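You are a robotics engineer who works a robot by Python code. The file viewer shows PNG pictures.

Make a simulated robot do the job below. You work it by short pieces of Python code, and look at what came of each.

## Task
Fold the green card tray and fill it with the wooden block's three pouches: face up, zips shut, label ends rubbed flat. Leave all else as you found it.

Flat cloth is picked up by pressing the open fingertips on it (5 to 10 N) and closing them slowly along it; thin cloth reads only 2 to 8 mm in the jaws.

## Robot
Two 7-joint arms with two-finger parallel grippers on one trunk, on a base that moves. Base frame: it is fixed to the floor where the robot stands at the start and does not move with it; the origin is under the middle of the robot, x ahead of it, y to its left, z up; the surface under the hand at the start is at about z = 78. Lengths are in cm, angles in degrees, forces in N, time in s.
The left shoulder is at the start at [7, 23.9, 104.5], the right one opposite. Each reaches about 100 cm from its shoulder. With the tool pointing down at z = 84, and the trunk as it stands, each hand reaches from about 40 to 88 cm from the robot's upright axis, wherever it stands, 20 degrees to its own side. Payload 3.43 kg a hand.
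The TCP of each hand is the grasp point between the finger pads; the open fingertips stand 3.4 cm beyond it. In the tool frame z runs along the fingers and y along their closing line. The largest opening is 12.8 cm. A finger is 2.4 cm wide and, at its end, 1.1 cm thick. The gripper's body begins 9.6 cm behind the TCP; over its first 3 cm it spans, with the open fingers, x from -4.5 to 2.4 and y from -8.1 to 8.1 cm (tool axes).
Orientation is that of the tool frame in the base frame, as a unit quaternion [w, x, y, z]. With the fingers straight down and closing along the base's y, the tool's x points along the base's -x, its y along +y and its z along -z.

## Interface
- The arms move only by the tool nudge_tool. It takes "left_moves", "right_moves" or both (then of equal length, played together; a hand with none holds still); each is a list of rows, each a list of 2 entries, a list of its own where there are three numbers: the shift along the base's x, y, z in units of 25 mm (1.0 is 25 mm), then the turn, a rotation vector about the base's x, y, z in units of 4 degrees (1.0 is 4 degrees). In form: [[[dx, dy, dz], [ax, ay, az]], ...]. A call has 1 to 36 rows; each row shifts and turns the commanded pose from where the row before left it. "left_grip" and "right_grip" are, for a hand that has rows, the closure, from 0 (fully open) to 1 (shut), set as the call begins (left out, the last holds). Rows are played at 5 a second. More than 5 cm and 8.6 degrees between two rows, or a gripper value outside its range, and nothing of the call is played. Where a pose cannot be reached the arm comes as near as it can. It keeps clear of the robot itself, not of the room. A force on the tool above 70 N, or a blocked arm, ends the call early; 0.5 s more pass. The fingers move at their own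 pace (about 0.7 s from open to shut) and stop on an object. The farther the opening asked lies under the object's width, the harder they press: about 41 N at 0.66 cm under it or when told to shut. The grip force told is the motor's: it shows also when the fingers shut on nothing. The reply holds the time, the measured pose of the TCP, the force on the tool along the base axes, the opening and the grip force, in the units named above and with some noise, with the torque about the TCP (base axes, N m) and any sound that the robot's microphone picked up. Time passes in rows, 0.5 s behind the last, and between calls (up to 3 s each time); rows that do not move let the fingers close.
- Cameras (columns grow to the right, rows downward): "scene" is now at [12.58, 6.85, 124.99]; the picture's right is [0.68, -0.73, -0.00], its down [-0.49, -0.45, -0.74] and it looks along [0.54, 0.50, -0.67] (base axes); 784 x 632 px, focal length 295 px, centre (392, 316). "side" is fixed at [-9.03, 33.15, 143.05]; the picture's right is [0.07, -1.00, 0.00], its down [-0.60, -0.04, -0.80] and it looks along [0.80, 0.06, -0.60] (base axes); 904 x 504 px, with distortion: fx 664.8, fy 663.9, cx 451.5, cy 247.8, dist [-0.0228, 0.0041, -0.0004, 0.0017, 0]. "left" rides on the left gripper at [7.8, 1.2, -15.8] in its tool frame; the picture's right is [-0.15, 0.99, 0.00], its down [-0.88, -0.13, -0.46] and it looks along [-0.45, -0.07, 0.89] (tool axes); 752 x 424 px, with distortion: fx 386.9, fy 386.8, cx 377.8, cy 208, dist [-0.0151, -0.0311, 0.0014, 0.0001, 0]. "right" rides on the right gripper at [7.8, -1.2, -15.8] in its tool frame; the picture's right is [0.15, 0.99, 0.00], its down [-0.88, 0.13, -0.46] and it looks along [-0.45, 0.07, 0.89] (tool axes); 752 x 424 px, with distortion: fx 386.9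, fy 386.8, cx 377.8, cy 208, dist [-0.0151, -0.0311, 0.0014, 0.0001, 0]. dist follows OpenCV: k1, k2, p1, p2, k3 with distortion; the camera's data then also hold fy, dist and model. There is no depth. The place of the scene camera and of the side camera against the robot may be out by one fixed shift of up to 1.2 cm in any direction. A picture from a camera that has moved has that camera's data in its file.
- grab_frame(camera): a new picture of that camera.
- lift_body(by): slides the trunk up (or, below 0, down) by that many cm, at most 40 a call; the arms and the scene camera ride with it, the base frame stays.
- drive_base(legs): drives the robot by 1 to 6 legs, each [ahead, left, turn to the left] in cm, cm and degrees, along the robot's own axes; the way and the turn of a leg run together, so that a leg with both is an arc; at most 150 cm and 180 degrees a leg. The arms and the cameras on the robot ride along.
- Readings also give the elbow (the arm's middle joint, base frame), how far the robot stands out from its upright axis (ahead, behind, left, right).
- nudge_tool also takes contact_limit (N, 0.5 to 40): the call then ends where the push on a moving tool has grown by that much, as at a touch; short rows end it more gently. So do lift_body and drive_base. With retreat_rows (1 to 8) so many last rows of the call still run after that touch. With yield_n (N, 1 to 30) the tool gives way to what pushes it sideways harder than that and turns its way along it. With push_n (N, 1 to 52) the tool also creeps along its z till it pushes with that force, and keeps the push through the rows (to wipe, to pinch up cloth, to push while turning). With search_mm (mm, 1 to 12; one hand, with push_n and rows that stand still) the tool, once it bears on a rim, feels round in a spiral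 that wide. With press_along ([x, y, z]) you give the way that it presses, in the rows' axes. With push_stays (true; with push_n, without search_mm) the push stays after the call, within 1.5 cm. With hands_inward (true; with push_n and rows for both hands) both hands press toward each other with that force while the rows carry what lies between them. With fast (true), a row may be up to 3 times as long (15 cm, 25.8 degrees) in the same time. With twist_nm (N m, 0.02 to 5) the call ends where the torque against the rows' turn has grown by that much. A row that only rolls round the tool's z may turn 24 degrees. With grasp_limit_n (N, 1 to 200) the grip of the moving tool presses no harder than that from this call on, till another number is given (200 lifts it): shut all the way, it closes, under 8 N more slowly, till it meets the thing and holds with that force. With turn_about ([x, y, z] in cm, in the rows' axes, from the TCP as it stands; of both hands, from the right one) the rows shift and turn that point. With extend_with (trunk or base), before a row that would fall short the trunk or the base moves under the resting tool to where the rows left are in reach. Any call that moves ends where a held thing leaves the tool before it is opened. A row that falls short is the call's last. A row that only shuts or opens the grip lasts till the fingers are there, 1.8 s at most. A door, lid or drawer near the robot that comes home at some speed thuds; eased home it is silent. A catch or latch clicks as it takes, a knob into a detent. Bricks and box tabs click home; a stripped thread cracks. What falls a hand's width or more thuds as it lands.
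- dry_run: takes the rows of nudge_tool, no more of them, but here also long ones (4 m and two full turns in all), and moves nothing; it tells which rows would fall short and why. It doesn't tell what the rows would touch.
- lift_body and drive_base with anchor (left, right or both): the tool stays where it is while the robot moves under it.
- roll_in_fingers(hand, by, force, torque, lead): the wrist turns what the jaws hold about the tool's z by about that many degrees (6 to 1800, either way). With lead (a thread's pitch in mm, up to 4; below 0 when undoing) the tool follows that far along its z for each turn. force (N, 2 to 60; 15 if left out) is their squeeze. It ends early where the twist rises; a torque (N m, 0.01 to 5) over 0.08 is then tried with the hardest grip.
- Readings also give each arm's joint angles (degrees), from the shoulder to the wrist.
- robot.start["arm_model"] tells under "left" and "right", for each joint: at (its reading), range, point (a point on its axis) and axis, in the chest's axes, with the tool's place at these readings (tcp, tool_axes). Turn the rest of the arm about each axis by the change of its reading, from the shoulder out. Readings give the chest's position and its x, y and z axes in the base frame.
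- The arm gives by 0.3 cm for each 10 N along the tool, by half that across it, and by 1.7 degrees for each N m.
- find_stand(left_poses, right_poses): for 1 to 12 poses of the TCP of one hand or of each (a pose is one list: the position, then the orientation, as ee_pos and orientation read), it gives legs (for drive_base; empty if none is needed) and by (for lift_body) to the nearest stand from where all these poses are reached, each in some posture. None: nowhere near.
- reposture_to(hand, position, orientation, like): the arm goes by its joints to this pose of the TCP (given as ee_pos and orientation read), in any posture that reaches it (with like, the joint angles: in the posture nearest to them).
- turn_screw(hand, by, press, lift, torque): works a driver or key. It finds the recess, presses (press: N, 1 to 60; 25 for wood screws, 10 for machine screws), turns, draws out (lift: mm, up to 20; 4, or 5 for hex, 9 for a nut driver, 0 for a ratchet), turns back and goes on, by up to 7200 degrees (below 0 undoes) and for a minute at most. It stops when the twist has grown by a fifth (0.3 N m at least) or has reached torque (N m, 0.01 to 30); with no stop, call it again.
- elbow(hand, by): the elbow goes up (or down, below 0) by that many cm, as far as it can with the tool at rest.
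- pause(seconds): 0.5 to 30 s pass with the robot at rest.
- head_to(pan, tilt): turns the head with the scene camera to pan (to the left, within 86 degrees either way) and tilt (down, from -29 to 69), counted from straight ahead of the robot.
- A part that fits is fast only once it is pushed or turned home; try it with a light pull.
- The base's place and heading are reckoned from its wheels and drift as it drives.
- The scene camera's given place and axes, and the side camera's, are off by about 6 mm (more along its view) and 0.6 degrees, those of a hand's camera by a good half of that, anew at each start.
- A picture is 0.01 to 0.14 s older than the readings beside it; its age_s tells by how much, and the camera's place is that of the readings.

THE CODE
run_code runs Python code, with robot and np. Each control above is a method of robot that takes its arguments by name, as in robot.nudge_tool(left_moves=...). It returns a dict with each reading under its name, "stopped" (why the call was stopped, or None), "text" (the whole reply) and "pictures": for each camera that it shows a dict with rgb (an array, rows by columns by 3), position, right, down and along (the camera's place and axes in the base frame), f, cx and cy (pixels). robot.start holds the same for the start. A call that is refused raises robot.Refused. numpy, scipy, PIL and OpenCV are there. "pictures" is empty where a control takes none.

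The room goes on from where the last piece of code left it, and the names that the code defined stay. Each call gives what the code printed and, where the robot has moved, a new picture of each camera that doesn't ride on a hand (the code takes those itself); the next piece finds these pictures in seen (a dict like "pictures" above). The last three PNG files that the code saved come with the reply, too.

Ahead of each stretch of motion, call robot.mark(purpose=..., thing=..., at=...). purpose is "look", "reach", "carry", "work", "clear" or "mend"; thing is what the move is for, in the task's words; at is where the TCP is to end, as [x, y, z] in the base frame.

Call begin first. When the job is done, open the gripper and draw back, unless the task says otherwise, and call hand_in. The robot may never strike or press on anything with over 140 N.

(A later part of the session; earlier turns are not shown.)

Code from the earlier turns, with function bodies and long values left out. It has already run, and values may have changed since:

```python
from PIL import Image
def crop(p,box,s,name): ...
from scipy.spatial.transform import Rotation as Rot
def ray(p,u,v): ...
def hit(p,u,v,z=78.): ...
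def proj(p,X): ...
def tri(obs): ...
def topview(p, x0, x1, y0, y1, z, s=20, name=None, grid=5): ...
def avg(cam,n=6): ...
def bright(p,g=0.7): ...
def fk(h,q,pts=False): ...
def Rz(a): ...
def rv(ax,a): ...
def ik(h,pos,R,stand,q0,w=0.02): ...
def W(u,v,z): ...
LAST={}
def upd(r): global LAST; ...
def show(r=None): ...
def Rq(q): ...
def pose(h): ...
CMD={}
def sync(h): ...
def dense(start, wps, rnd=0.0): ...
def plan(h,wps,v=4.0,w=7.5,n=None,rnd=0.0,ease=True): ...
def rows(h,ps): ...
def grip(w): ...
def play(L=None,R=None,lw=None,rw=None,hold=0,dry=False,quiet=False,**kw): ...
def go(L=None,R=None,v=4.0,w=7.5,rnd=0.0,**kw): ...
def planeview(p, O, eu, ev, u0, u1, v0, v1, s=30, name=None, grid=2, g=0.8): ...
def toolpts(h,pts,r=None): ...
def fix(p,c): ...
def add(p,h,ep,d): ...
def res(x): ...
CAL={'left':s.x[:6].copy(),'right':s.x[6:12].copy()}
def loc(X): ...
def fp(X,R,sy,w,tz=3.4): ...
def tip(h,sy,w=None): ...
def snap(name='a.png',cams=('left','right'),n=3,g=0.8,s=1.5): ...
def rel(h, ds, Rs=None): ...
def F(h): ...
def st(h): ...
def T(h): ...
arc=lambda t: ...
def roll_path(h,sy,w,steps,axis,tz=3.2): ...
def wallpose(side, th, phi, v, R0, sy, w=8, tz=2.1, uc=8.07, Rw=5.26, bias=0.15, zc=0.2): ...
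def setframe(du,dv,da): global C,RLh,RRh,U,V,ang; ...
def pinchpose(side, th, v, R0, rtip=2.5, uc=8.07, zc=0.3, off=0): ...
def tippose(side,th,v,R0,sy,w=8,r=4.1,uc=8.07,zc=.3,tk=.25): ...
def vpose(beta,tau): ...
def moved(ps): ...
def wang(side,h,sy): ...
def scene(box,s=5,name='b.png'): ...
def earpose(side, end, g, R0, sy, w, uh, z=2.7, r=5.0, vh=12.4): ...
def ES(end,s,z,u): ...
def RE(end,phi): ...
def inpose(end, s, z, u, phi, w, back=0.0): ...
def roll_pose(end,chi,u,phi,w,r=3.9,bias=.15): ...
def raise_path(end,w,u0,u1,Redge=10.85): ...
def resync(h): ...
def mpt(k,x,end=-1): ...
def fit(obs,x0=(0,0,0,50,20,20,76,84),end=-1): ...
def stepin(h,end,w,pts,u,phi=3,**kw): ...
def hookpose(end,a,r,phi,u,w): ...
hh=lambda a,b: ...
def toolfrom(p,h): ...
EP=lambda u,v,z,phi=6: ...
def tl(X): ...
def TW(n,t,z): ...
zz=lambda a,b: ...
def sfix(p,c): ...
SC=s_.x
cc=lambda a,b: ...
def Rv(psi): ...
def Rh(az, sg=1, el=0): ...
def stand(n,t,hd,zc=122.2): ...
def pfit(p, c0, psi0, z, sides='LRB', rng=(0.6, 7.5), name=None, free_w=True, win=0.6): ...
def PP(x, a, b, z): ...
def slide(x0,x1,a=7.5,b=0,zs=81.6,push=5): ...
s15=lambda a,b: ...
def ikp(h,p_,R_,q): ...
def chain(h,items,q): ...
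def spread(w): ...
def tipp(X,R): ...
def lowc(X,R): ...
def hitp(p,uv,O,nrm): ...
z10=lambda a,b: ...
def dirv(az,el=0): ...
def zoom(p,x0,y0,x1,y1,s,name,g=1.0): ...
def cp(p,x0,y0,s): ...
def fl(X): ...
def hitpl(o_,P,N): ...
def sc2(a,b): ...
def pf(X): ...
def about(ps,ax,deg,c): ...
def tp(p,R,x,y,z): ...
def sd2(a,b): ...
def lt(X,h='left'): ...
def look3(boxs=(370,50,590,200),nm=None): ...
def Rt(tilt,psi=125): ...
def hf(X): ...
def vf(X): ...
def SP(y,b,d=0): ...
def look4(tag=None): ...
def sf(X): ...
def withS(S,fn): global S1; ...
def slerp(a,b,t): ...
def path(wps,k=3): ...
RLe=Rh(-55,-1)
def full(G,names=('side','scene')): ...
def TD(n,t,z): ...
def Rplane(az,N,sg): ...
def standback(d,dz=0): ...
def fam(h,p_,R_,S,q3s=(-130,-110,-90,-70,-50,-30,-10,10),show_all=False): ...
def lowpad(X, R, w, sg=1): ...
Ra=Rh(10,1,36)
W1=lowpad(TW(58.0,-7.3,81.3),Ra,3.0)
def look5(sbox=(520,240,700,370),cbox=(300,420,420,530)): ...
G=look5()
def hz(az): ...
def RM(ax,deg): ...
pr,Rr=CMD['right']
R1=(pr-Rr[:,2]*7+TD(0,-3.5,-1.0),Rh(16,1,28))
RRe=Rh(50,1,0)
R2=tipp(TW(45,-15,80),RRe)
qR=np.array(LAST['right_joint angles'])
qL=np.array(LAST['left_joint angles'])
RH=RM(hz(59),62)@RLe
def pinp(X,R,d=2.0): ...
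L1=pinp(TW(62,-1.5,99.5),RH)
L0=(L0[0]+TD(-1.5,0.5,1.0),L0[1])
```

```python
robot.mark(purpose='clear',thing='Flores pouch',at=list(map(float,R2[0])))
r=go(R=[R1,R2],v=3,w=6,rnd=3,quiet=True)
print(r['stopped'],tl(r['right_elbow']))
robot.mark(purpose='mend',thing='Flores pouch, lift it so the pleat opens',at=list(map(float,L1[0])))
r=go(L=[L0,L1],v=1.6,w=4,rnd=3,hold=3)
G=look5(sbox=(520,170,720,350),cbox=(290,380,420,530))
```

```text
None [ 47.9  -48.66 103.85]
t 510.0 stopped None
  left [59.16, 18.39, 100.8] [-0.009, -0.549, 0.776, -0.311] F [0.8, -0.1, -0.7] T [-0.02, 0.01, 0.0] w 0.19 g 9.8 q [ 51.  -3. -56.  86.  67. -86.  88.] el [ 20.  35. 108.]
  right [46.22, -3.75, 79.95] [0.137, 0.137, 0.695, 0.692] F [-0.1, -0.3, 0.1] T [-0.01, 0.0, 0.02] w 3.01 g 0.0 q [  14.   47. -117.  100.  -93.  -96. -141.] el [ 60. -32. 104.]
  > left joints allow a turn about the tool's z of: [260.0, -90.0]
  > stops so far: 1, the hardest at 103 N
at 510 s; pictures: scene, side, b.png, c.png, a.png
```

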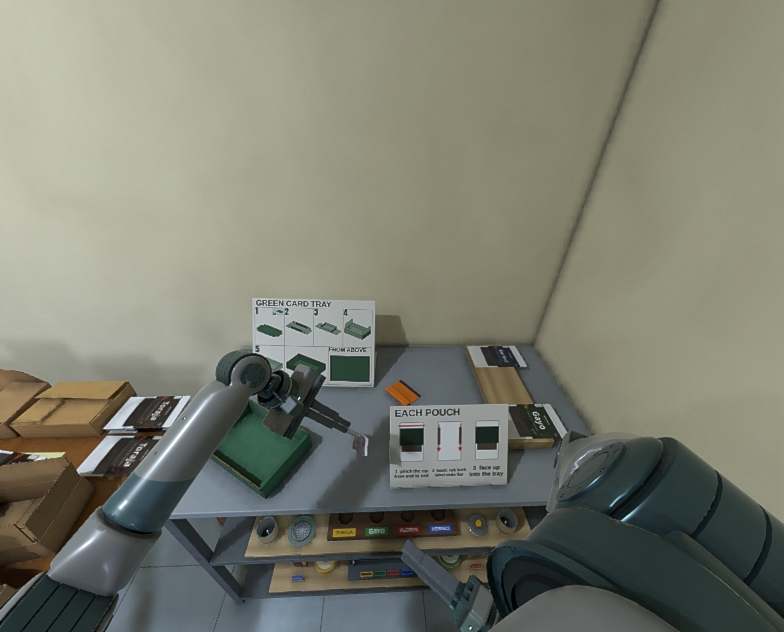

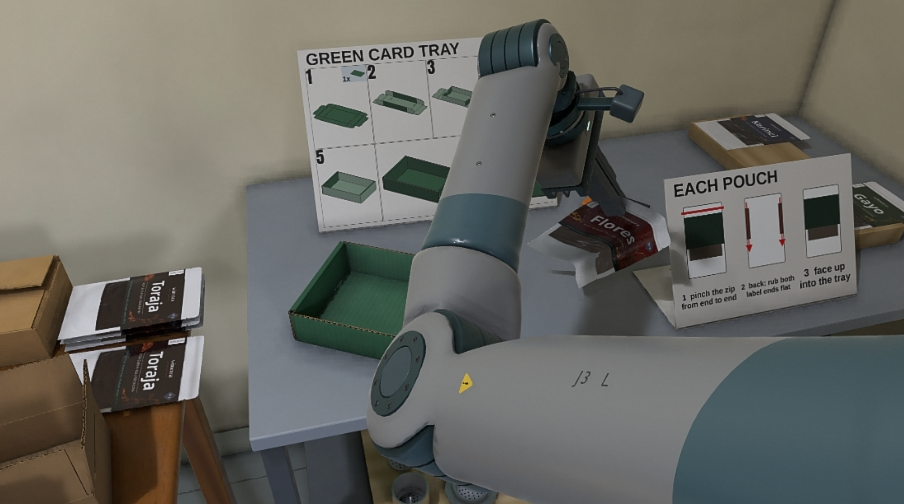

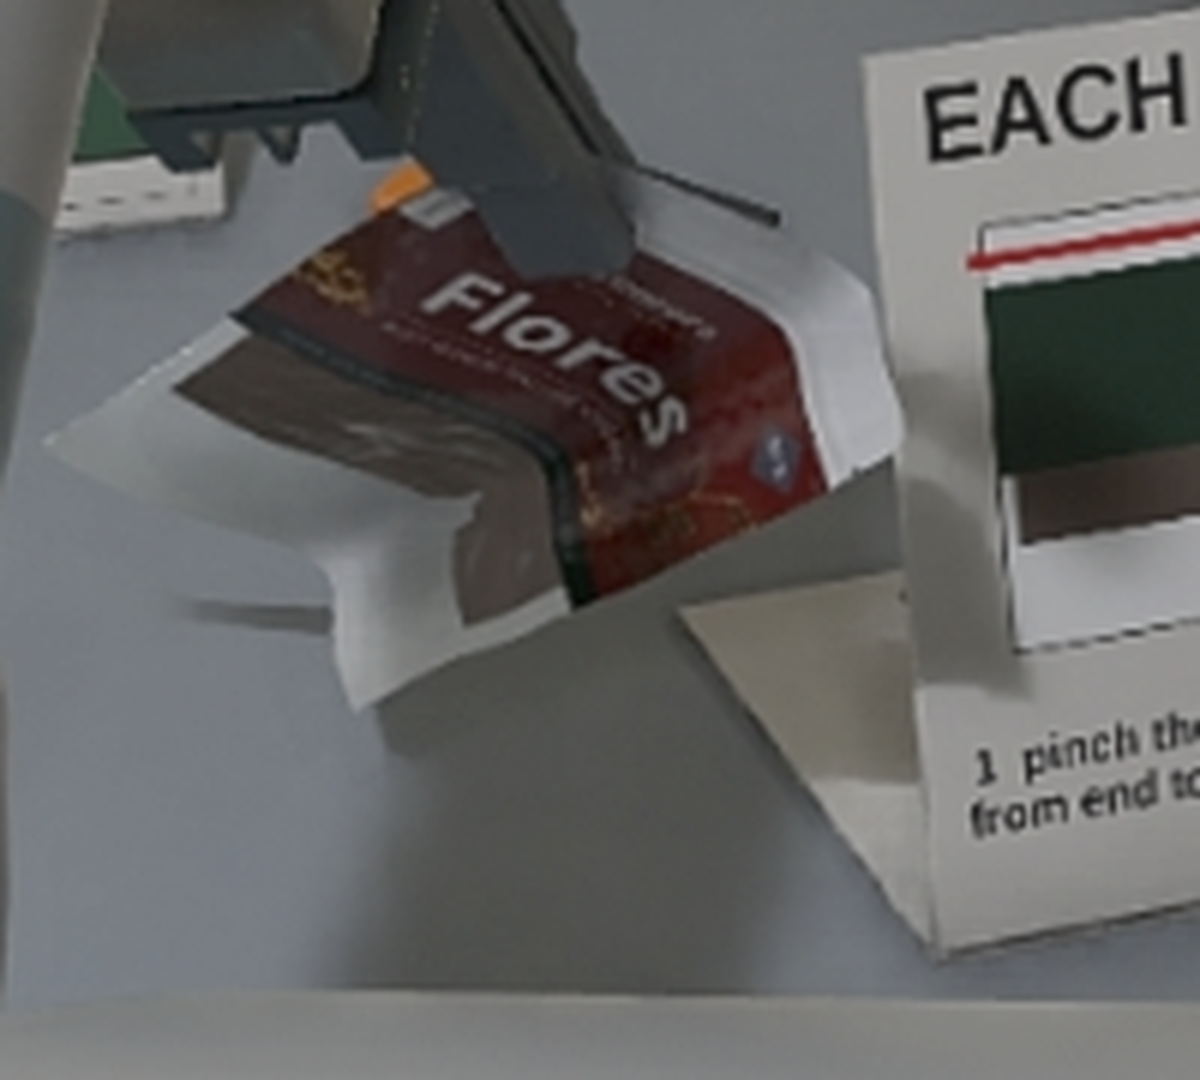

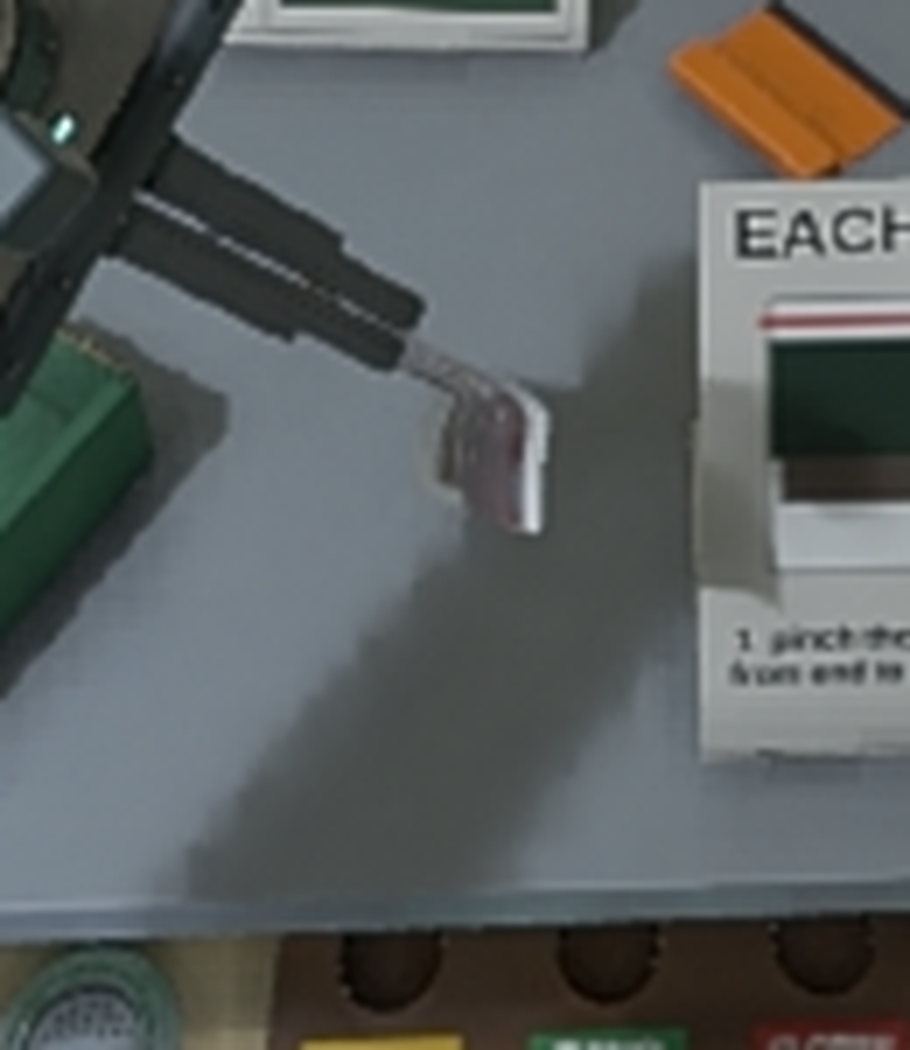

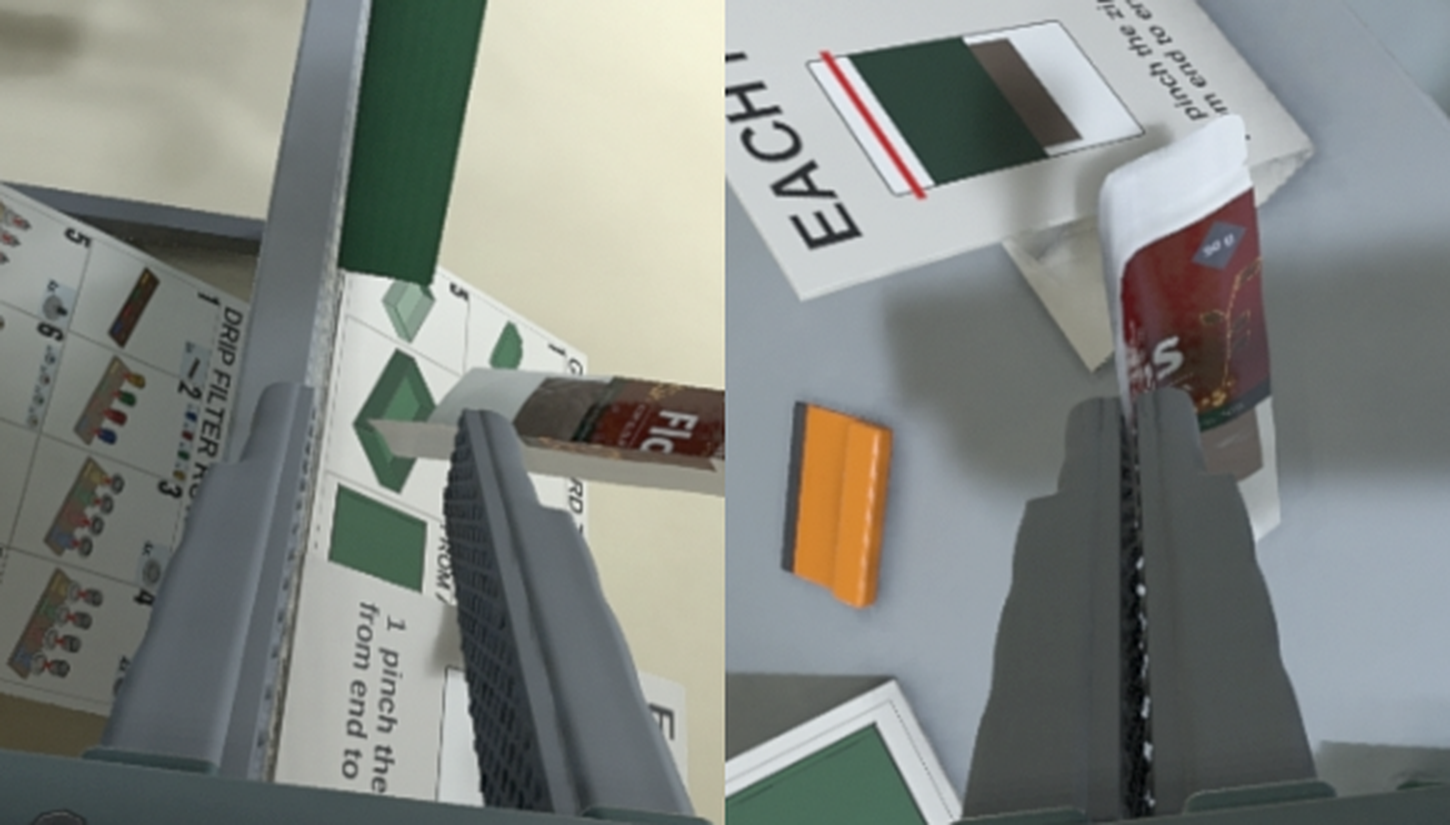

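```python
G['side']=avg('side',8); G['right']=fix(avg('right',3),CAL['right']); G['left']=fix(avg('left',3),CAL['left'])
zoom(G['side'],520,190,680,300,9,'b.png',0.7); zoom(G['right'],365,110,600,240,6,'a.png',0.8); zoom(G['left'],350,30,480,250,5,'c.png',0.8)
```

```text
at 510 s; pictures: b.png, a.png, c.png
```

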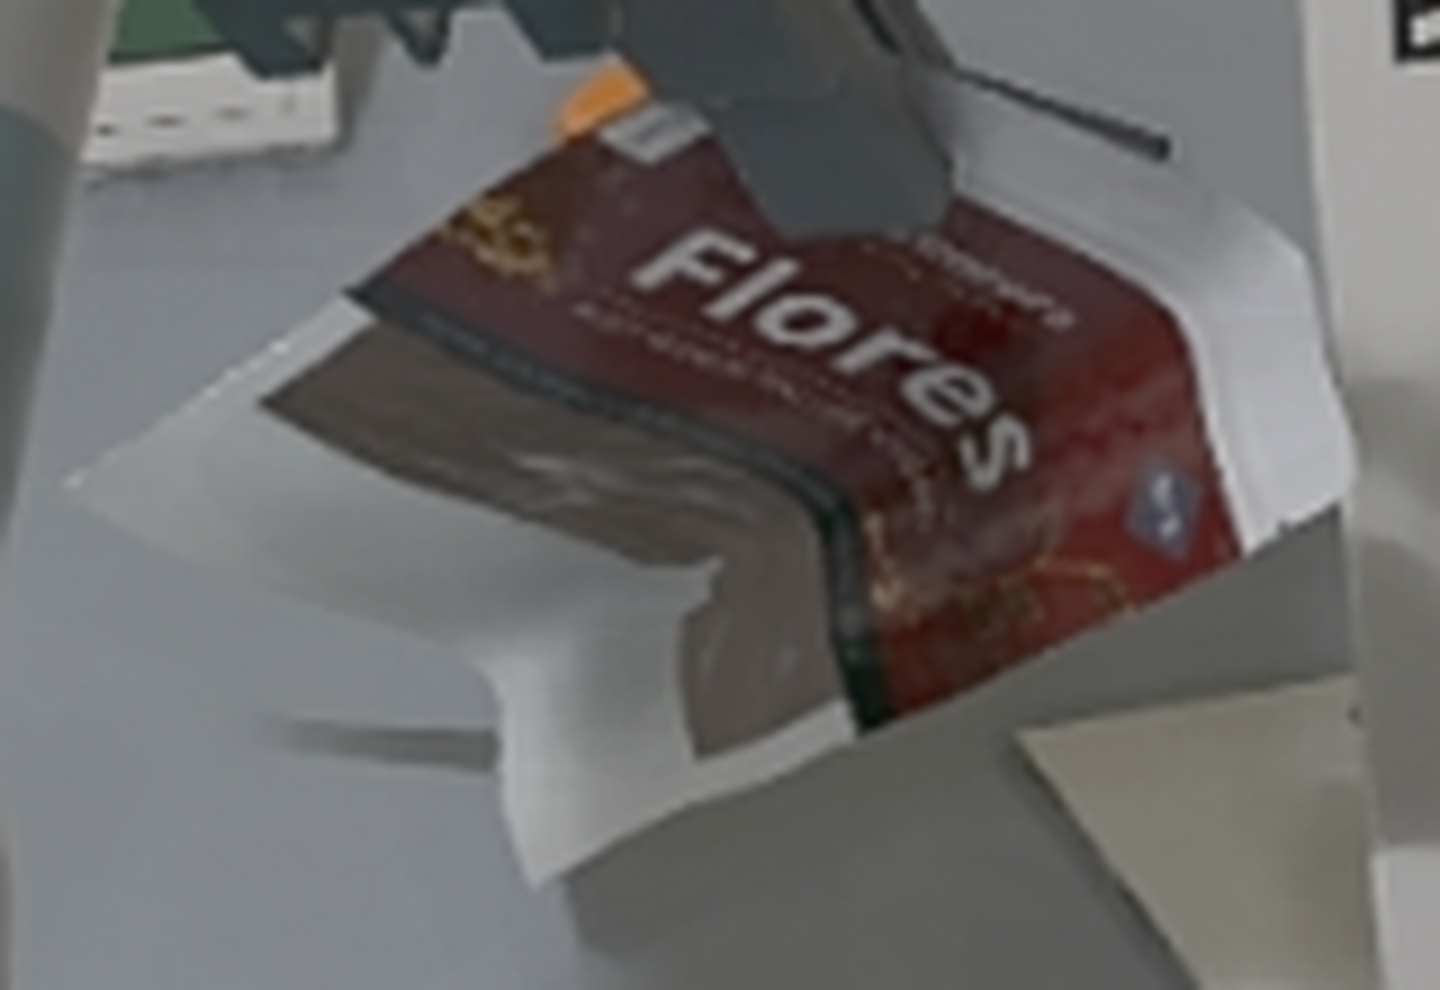

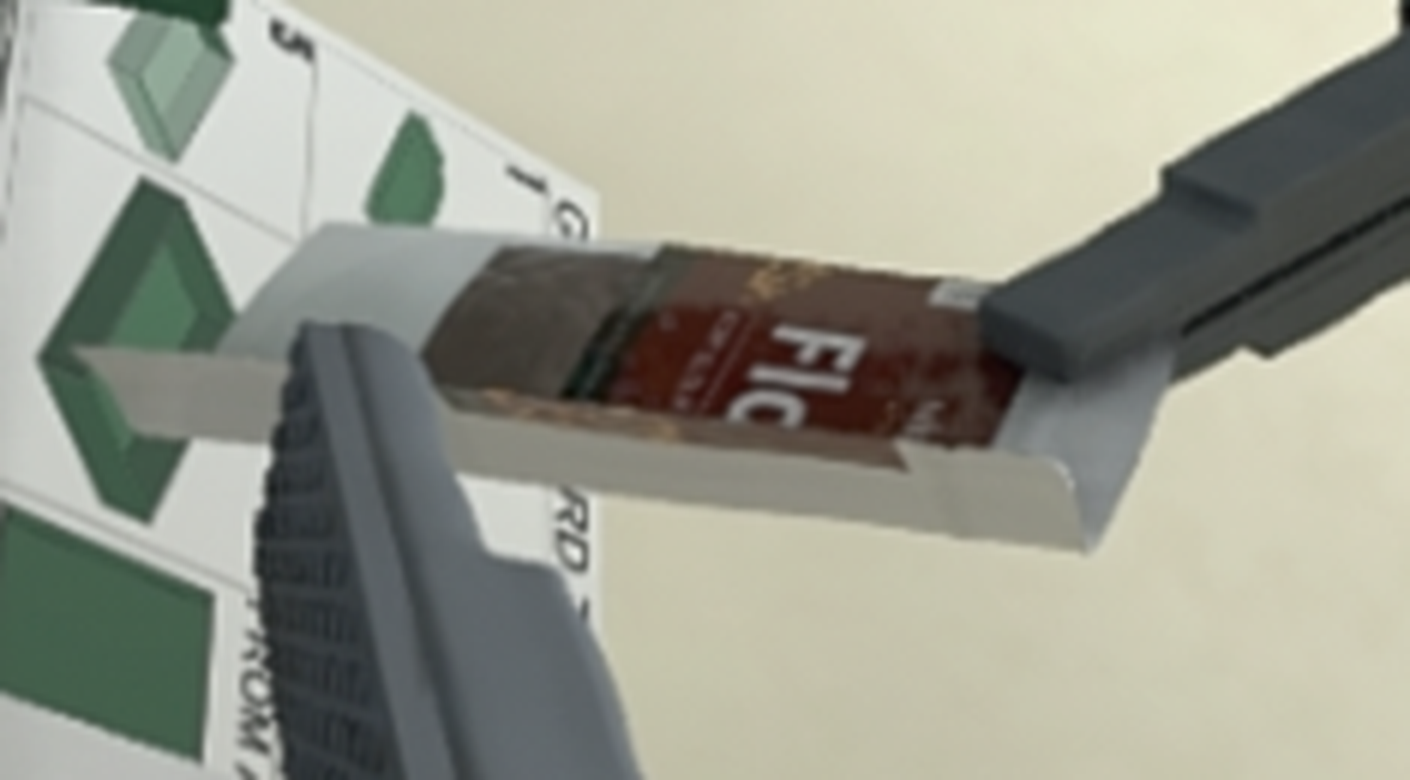

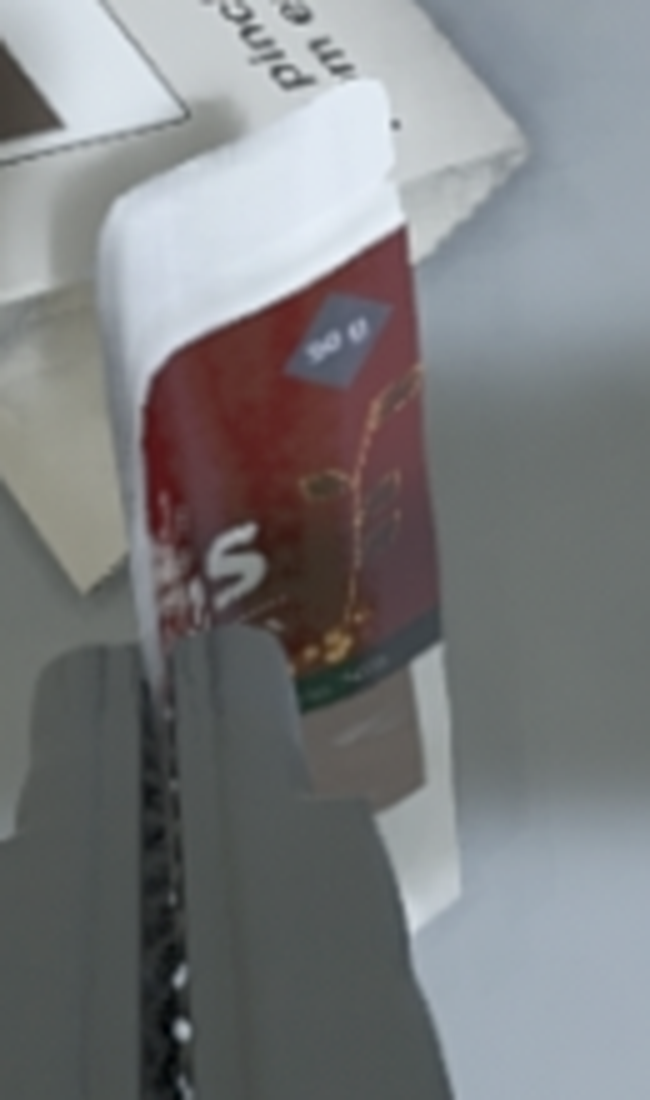

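```python
sd=cp(G['side'],520,190,9); rc=cp(G['right'],365,110,6); lc=cp(G['left'],350,30,5)
pts={'footB':[sd2(66,486),rc(325,223)],'footA':[sd2(532,886),rc(72,347)],'labBbot':[sd2(343,292),rc(662,243)],
 'labAtop':[sd2(1243,553),rc(897,440),lc(406,226)],'labAbot':[sd2(862,738),rc(445,386),lc(442,640)],'zipA':[sd2(1352,490),rc(1068,462),lc(383,80)],'ridge0':[sd2(1295,252),rc(1092,550),lc(108,205)]}
P={}
for k,o in pts.items():
    X,e=tri(o); P[k]=X; print(k,tl(X),e,lt(X))
print(tl(tip('left',0)))
d=P['footB']-P['labBbot']; print(np.linalg.norm(d)); d=P['footA']-P['zipA']; print(np.linalg.norm(d), (pose('left')[1].T@d).round(2))
```

```text
footB [72.6   5.04 86.58] [0.26, 0.26] [-15.67   1.26   6.59]
footA [67.98 -1.72 80.78] [0.19, 0.19] [-10.17   4.39  14.37]
labBbot [68.    2.86 93.11] [0.19, 0.19] [-8.94  0.64  1.83]
labAtop [58.34 -6.55 93.73] [0.14, 0.14, 0.16] [3.87 3.33 5.12]
labAbot [63.01 -4.17 87.34] [0.11, 0.14, 0.14] [-3.    3.93  9.67]
zipA [57.11 -7.08 95.79] [0.08, 0.05, 0.05] [5.75 3.05 3.56]
ridge0 [59.78 -7.29 97.7 ] [0.12, 0.15, 0.21] [4.88 0.04 2.57]
[62.5  -2.51 98.06]
8.275499818596707
19.295035872466524 [-15.93   1.34  10.81]
at 510 s; pictures: none, as the robot has not moved
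```

```python
pl,Rl=pose('left'); Pl={k:Rl.T@(X-pl) for k,X in P.items()}
def Rlay(slope,rho): return RM(hz(90),slope)@RM(hz(0),-rho)@RLe
La=tipp(TW(55.5,-4.2,90.5),Rlay(30,15)); Lb=tipp(TW(52.6,-3.2,83.0),Rlay(11,11)); Lc=tipp(TW(52.05,0,78.45),RLe)
for nm,p_,R_ in path([CMD['left'],La,Lb,Lc],3): print(nm,{k:tl(p_+R_@Pl[k]).round(1).tolist() for k in ('footA','footB','zipA')})
chain('left',path([CMD['left'],La,Lb,Lc],1),np.array(LAST['left_joint angles']))
robot.mark(purpose='carry',thing='Flores pouch, back up at the table edge',at=list(map(float,Lc[0])))
r=go(L=[La,Lb,Lc],v=1.5,w=4,rnd=2.5,hold=2)
G=look5()
```

```text
0.1 {'footA': [68.1, -5.9, 79.2], 'footB': [71.1, 2.5, 83.7], 'zipA': [55.6, -9.0, 93.5]}
0.2 {'footA': [68.4, -9.1, 79.0], 'footB': [70.0, 0.4, 81.7], 'zipA': [54.1, -10.3, 91.9]}
0.3 {'footA': [68.5, -11.1, 79.9], 'footB': [68.8, -1.1, 80.3], 'zipA': [52.5, -11.0, 90.7]}
1.1 {'footA': [68.6, -10.6, 78.7], 'footB': [68.9, -0.6, 79.4], 'zipA': [51.5, -10.6, 87.7]}
1.2 {'footA': [68.5, -10.2, 77.7], 'footB': [68.8, -0.2, 78.7], 'zipA': [50.6, -10.3, 84.7]}
1.3 {'footA': [68.3, -9.9, 76.7], 'footB': [68.5, 0.1, 77.9], 'zipA': [49.6, -9.9, 81.7]}
2.1 {'footA': [68.4, -8.5, 75.8], 'footB': [68.7, 1.3, 77.7], 'zipA': [49.5, -8.7, 79.6]}
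2.2 {'footA': [68.5, -7.2, 74.9], 'footB': [68.7, 2.5, 77.4], 'zipA': [49.4, -7.5, 77.5]}
2.3 {'footA': [68.6, -5.9, 74.1], 'footB': [68.7, 3.6, 77.2], 'zipA': [49.4, -6.2, 75.4]}
0.1      [  8.   3. -34.  93.  84. -55.  47.] e 0.00 mg 25 elbow [ 5. 16. 92.] wrist [39. 17. 93.]
1.1      [  4.  -1. -25.  75.  99. -65.   2.] e 0.00 mg 21 elbow [ 5. 13. 91.] wrist [37. 19. 82.]
2.1      [  8.  -0. -23.  65. 100. -69. -19.] e 0.00 mg 22 elbow [ 6. 15. 92.] wrist [37. 22. 78.]
t 515.2 stopped None
  left [46.77, 17.74, 78.67] [0.316, -0.315, 0.633, -0.632] F [0.6, -0.5, -0.4] T [-0.02, -0.01, 0.0] w 0.18 g 10.0 q [  8.   3. -30.  66. 107. -64. -20.] el [-0. 18. 92.]
  right [46.25, -3.76, 79.94] [0.137, 0.137, 0.695, 0.692] F [-0.1, 0.2, -0.4] T [0.02, 0.01, 0.01] w 3.01 g 0.1 q [  15.   47. -117.  100.  -92.  -96. -141.] el [ 60. -32. 104.]
  > left joints allow a turn about the tool's z of: [150.0, -210.0]
  > stops so far: 1, the hardest at 103 N
at 515 s; pictures: scene, side, b.png, c.png, a.png
```

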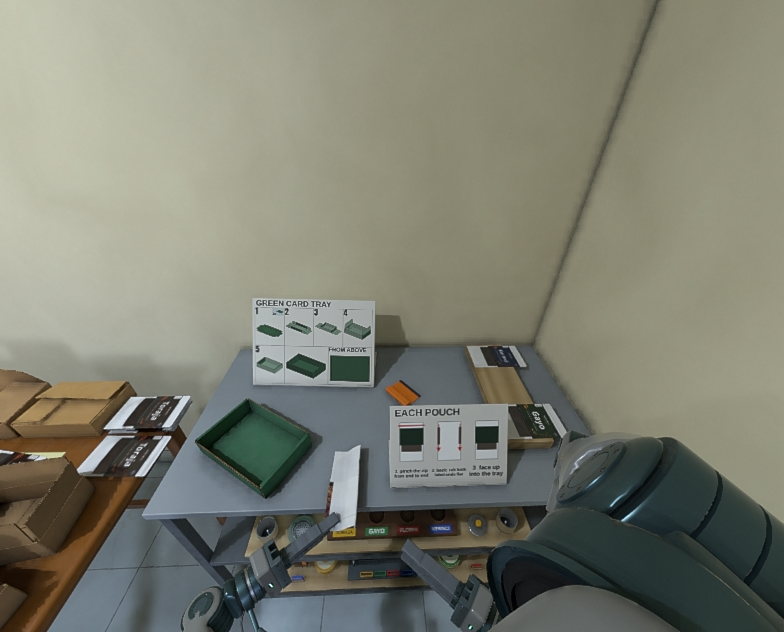

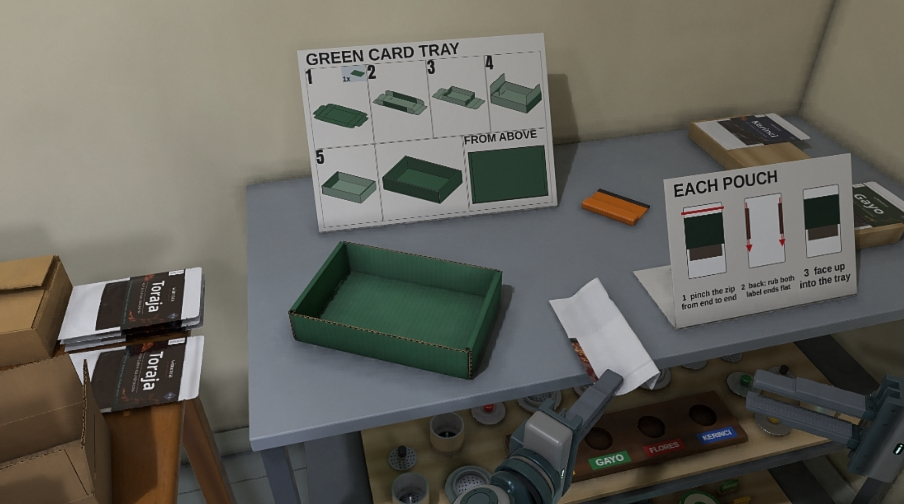

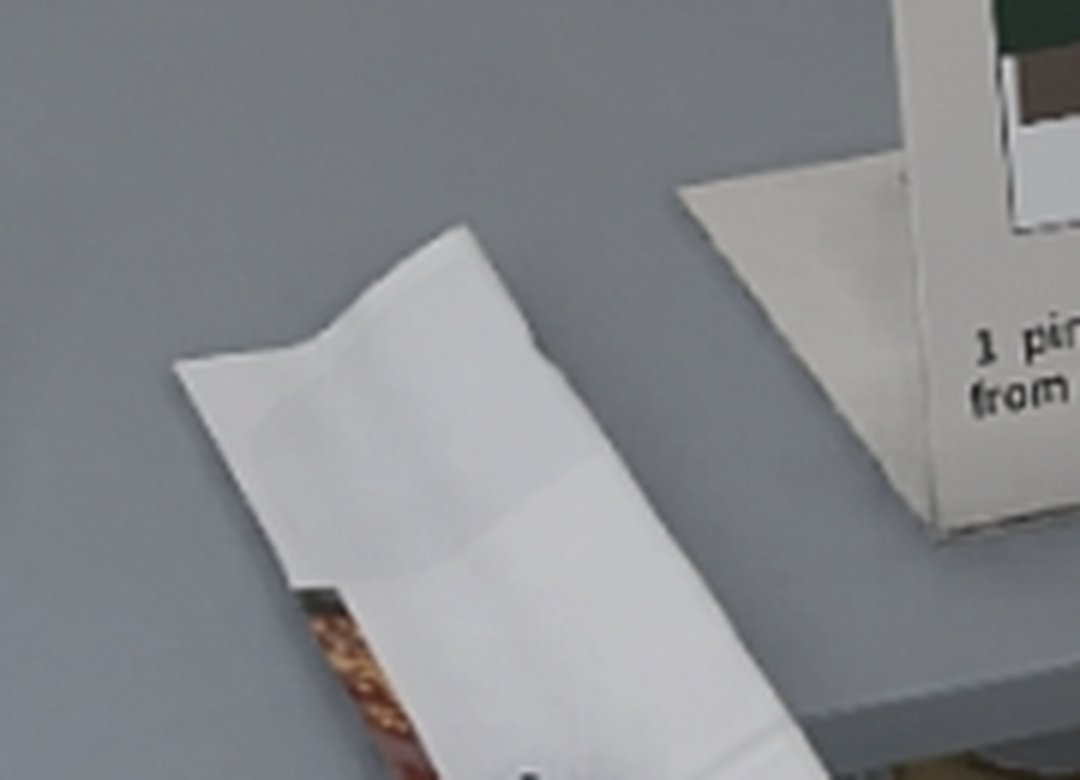

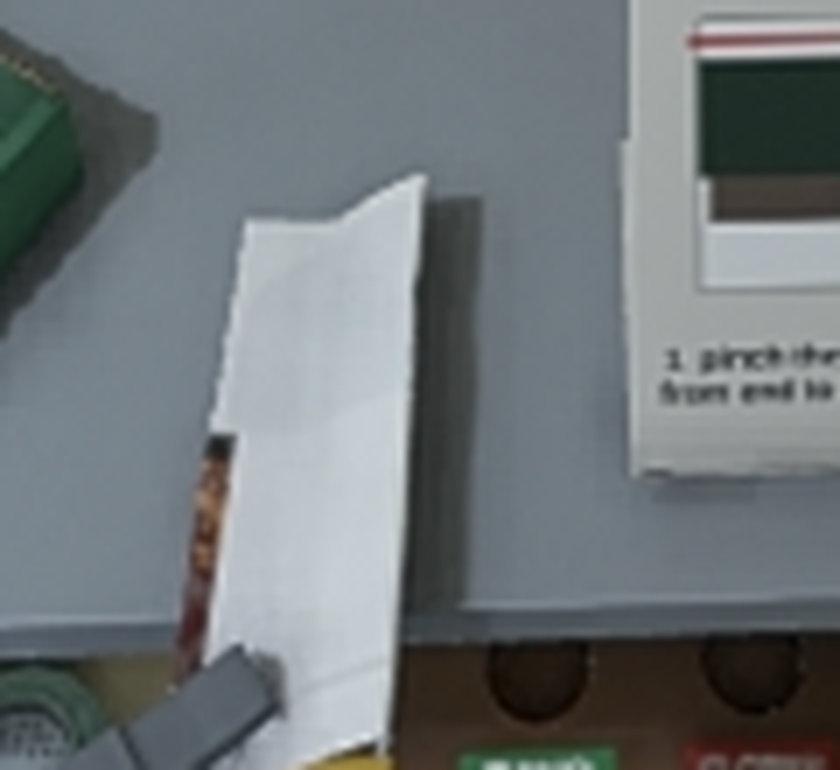

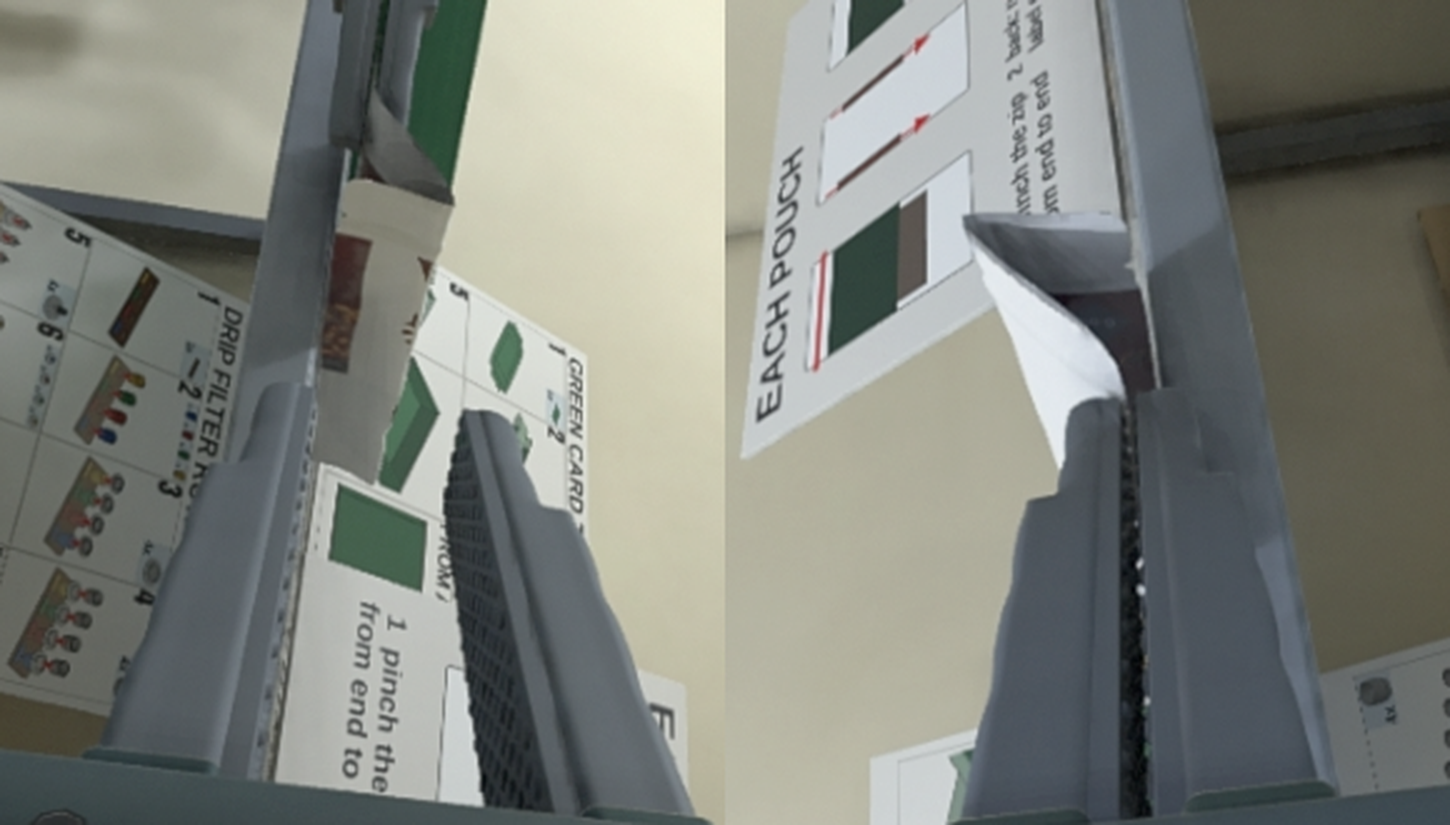

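```python
G['side']=avg('side',8); G['right']=fix(avg('right',5),CAL['right']); G['left']=fix(avg('left',3),CAL['left'])
zoom(G['side'],535,265,675,405,8,'b.png',1.3); zoom(G['right'],340,20,440,210,7,'a.png',0.8); zoom(G['left'],300,70,410,200,9,'c.png',0.8)
```

```text
at 515 s; pictures: b.png, a.png, c.png
```

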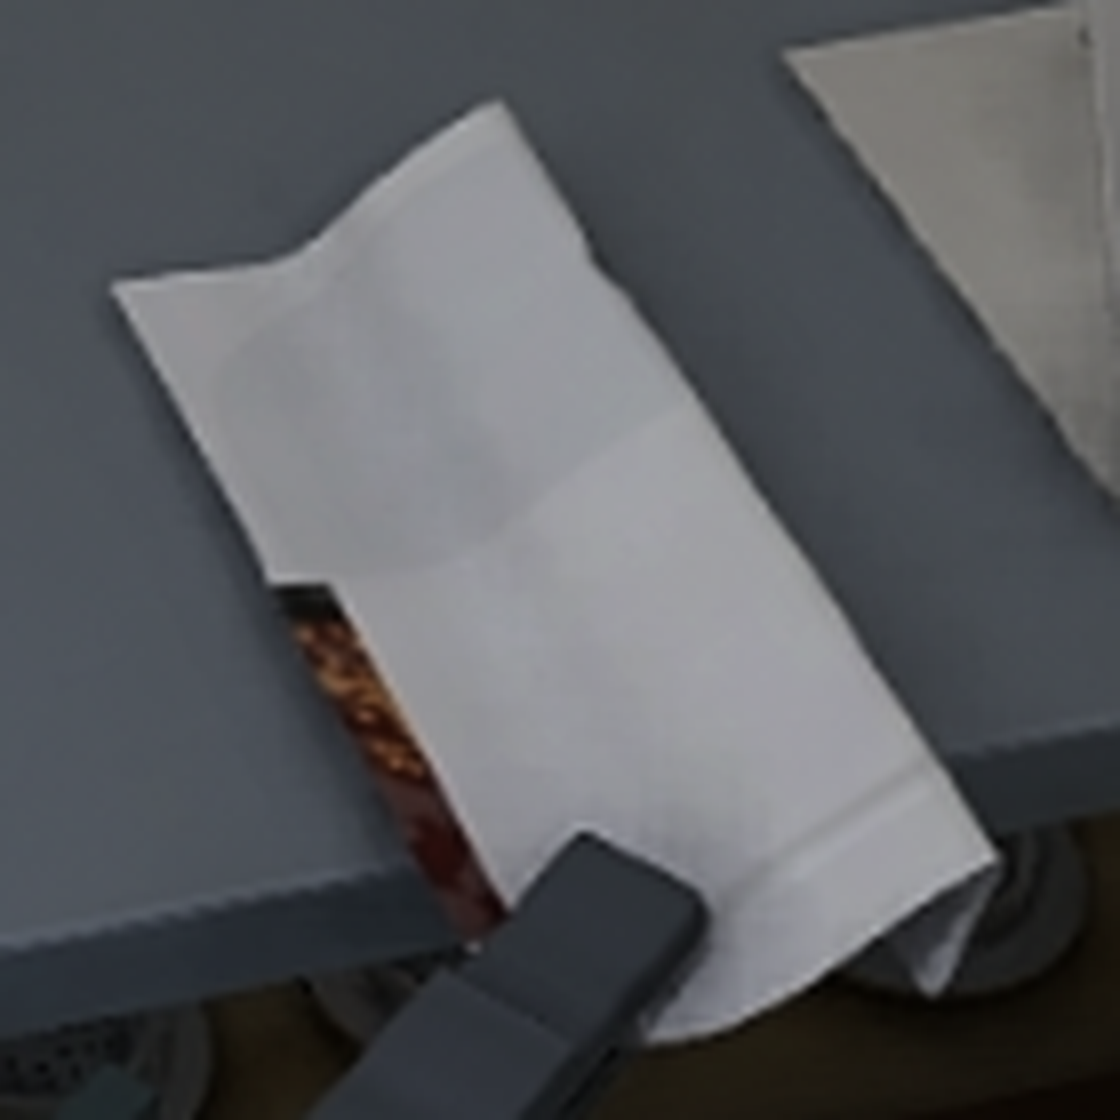

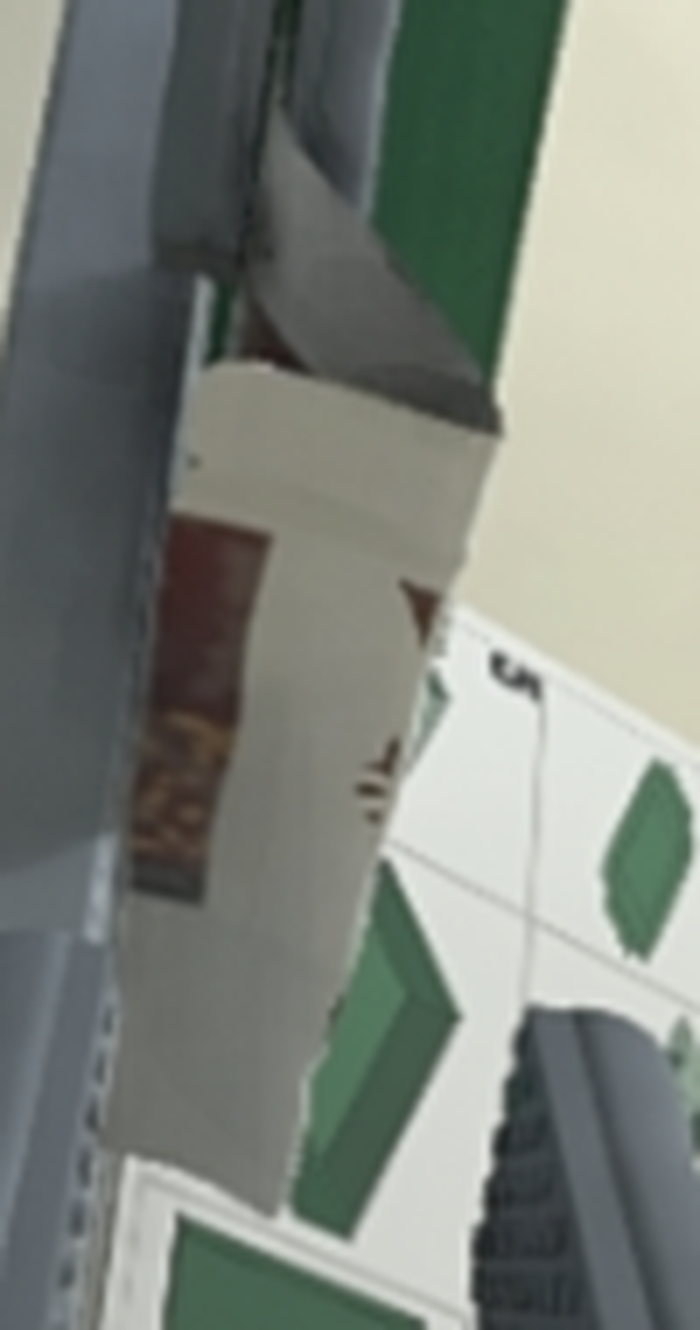

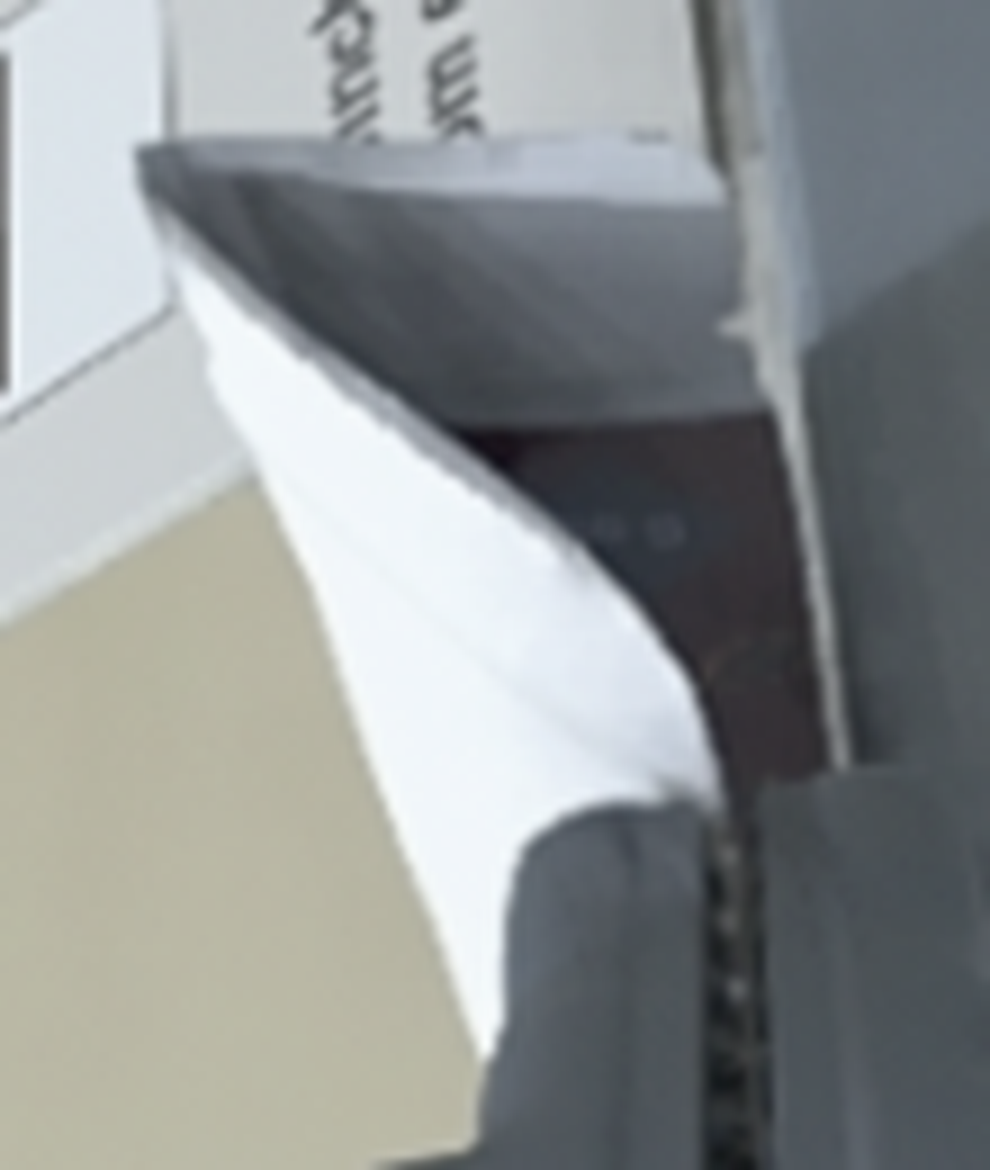

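```python
sd=cp(G['side'],535,265,8); rc=cp(G['right'],340,20,7); lc=cp(G['left'],300,70,9)
pts={'ridge0':[sd2(998,860),rc(500,436),lc(138,150)],'zipA':[sd2(935,998),rc(215,365),lc(700,140)],'labAtop':[rc(168,513),lc(776,410)],'ridgeF':[sd2(498,100),rc(277,1218)]}
for k,o in pts.items():
    X,e=tri(o); P[k]=X; print(k,tl(X),e)
    if len(o)==3: X,e=tri(o[1:]); print('   hands',tl(X),e)
print('footB',tl(hit(*sd2(110,286),78.3)),'labBbot',tl(hit(*sd2(268,584),78.3)),'labBtop',tl(hit(*sd2(470,945),78.6)))
print('table edge',tl(hit(*sd2(0,942),78.05)),tl(hit(*sd2(400,862),78.05)),tl(hit(*sd2(1120,715),78.05)))
def Rroll(az,el,roll): R=Rh(az,1,el); return RM(R[:,2],roll)@R
for roll in (90,-90):
    Rg=Rroll(8,5,roll); print(roll,tl(Rg[:,0]).round(2))
    chain('right',path([CMD['right'],tipp(TW(46,-5.5,79.7),Rg),tipp(TW(53.2,-4.4,79.2),Rg),tipp(TW(53.0,-7.4,78.6),Rh(8,1,0))],2),np.array(LAST['right_joint angles']))
```

```text
ridge0 [49.38 -4.44 81.86] [0.28, 0.27, 0.11]
   hands [49.17 -4.36 81.74] [0.09, 0.09]
zipA [49.48 -4.02 78.69] [0.3, 0.28, 0.04]
   hands [49.31 -3.89 78.59] [0.08, 0.08]
labAtop [51.72 -3.99 78.33] [0.15, 0.15]
ridgeF [68.86 -4.81 81.5 ] [0.21, 0.21]
footB [69.3   2.08 78.3 ] labBbot [61.34  2.21 78.3 ] labBtop [52.67  2.34 78.6 ]
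table edge [54.98  9.38 78.05] [55.04  2.45 78.05] [ 55.19 -10.65  78.05]
90 [0.09 0.01 1.  ]
0.1      [  -4.   34.  -84.   95.  -95.  -95. -106.] e 0.00 mg 19 elbow [ 36. -47.  97.] wrist [ 22. -23.  77.]
0.2      [-10.  19. -67.  98. -86. -94. -77.] e 0.00 mg 20 elbow [ 27. -40.  93.] wrist [19. -9. 82.]
1.1      [ -8.  20. -65.  98. -83. -92. -77.] e 0.00 mg 22 elbow [ 29. -40.  93.] wrist [23. -9. 82.]
1.2      [ -5.  21. -63.  97. -80. -90. -76.] e 0.00 mg 24 elbow [ 31. -40.  93.] wrist [27. -8. 82.]
2.1      [  -4.   22.  -66.   95.  -81.  -93. -118.] e 0.00 mg 21 elbow [ 32. -40.  93.] wrist [26. -9. 80.]
2.2      [  -4.   24.  -69.   93.  -83.  -95. -159.] e 0.01 mg 12 elbow [ 33. -41.  93.] wrist [ 26. -11.  79.]
-90 [-0.09 -0.01 -1.  ]
0.1      [  37.   30. -143.  106.  -51. -114. -171.] e 7.67 mg 0 elbow [ 54. -32. 102.] wrist [ 28. -26.  82.]
0.2      [  67.  -10. -146.  108.   52. -114. -171.] e 17.51 mg 0 elbow [ 51.   1. 115.] wrist [25.  3. 94.]
1.1      [  66.   -6. -146.  106.   46. -114. -171.] e 16.96 mg 0 elbow [ 53.  -2. 114.] wrist [28.  2. 92.]
1.2      [  65.   -2. -146.  104.   40. -114. -171.] e 16.44 mg 0 elbow [ 55.  -4. 113.] wrist [31.  2. 90.]
2.1      [  30.   24. -120.   86.  -43. -114. -171.] e 9.08 mg 0 elbow [ 50. -29.  98.] wrist [ 31. -13.  75.]
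2.2      [  -2.   24.  -71.   93.  -81.  -97. -159.] e 0.01 mg 12 elbow [ 34. -41.  93.] wrist [ 26. -11.  79.]
at 515 s; pictures: none, as the robot has not moved
```

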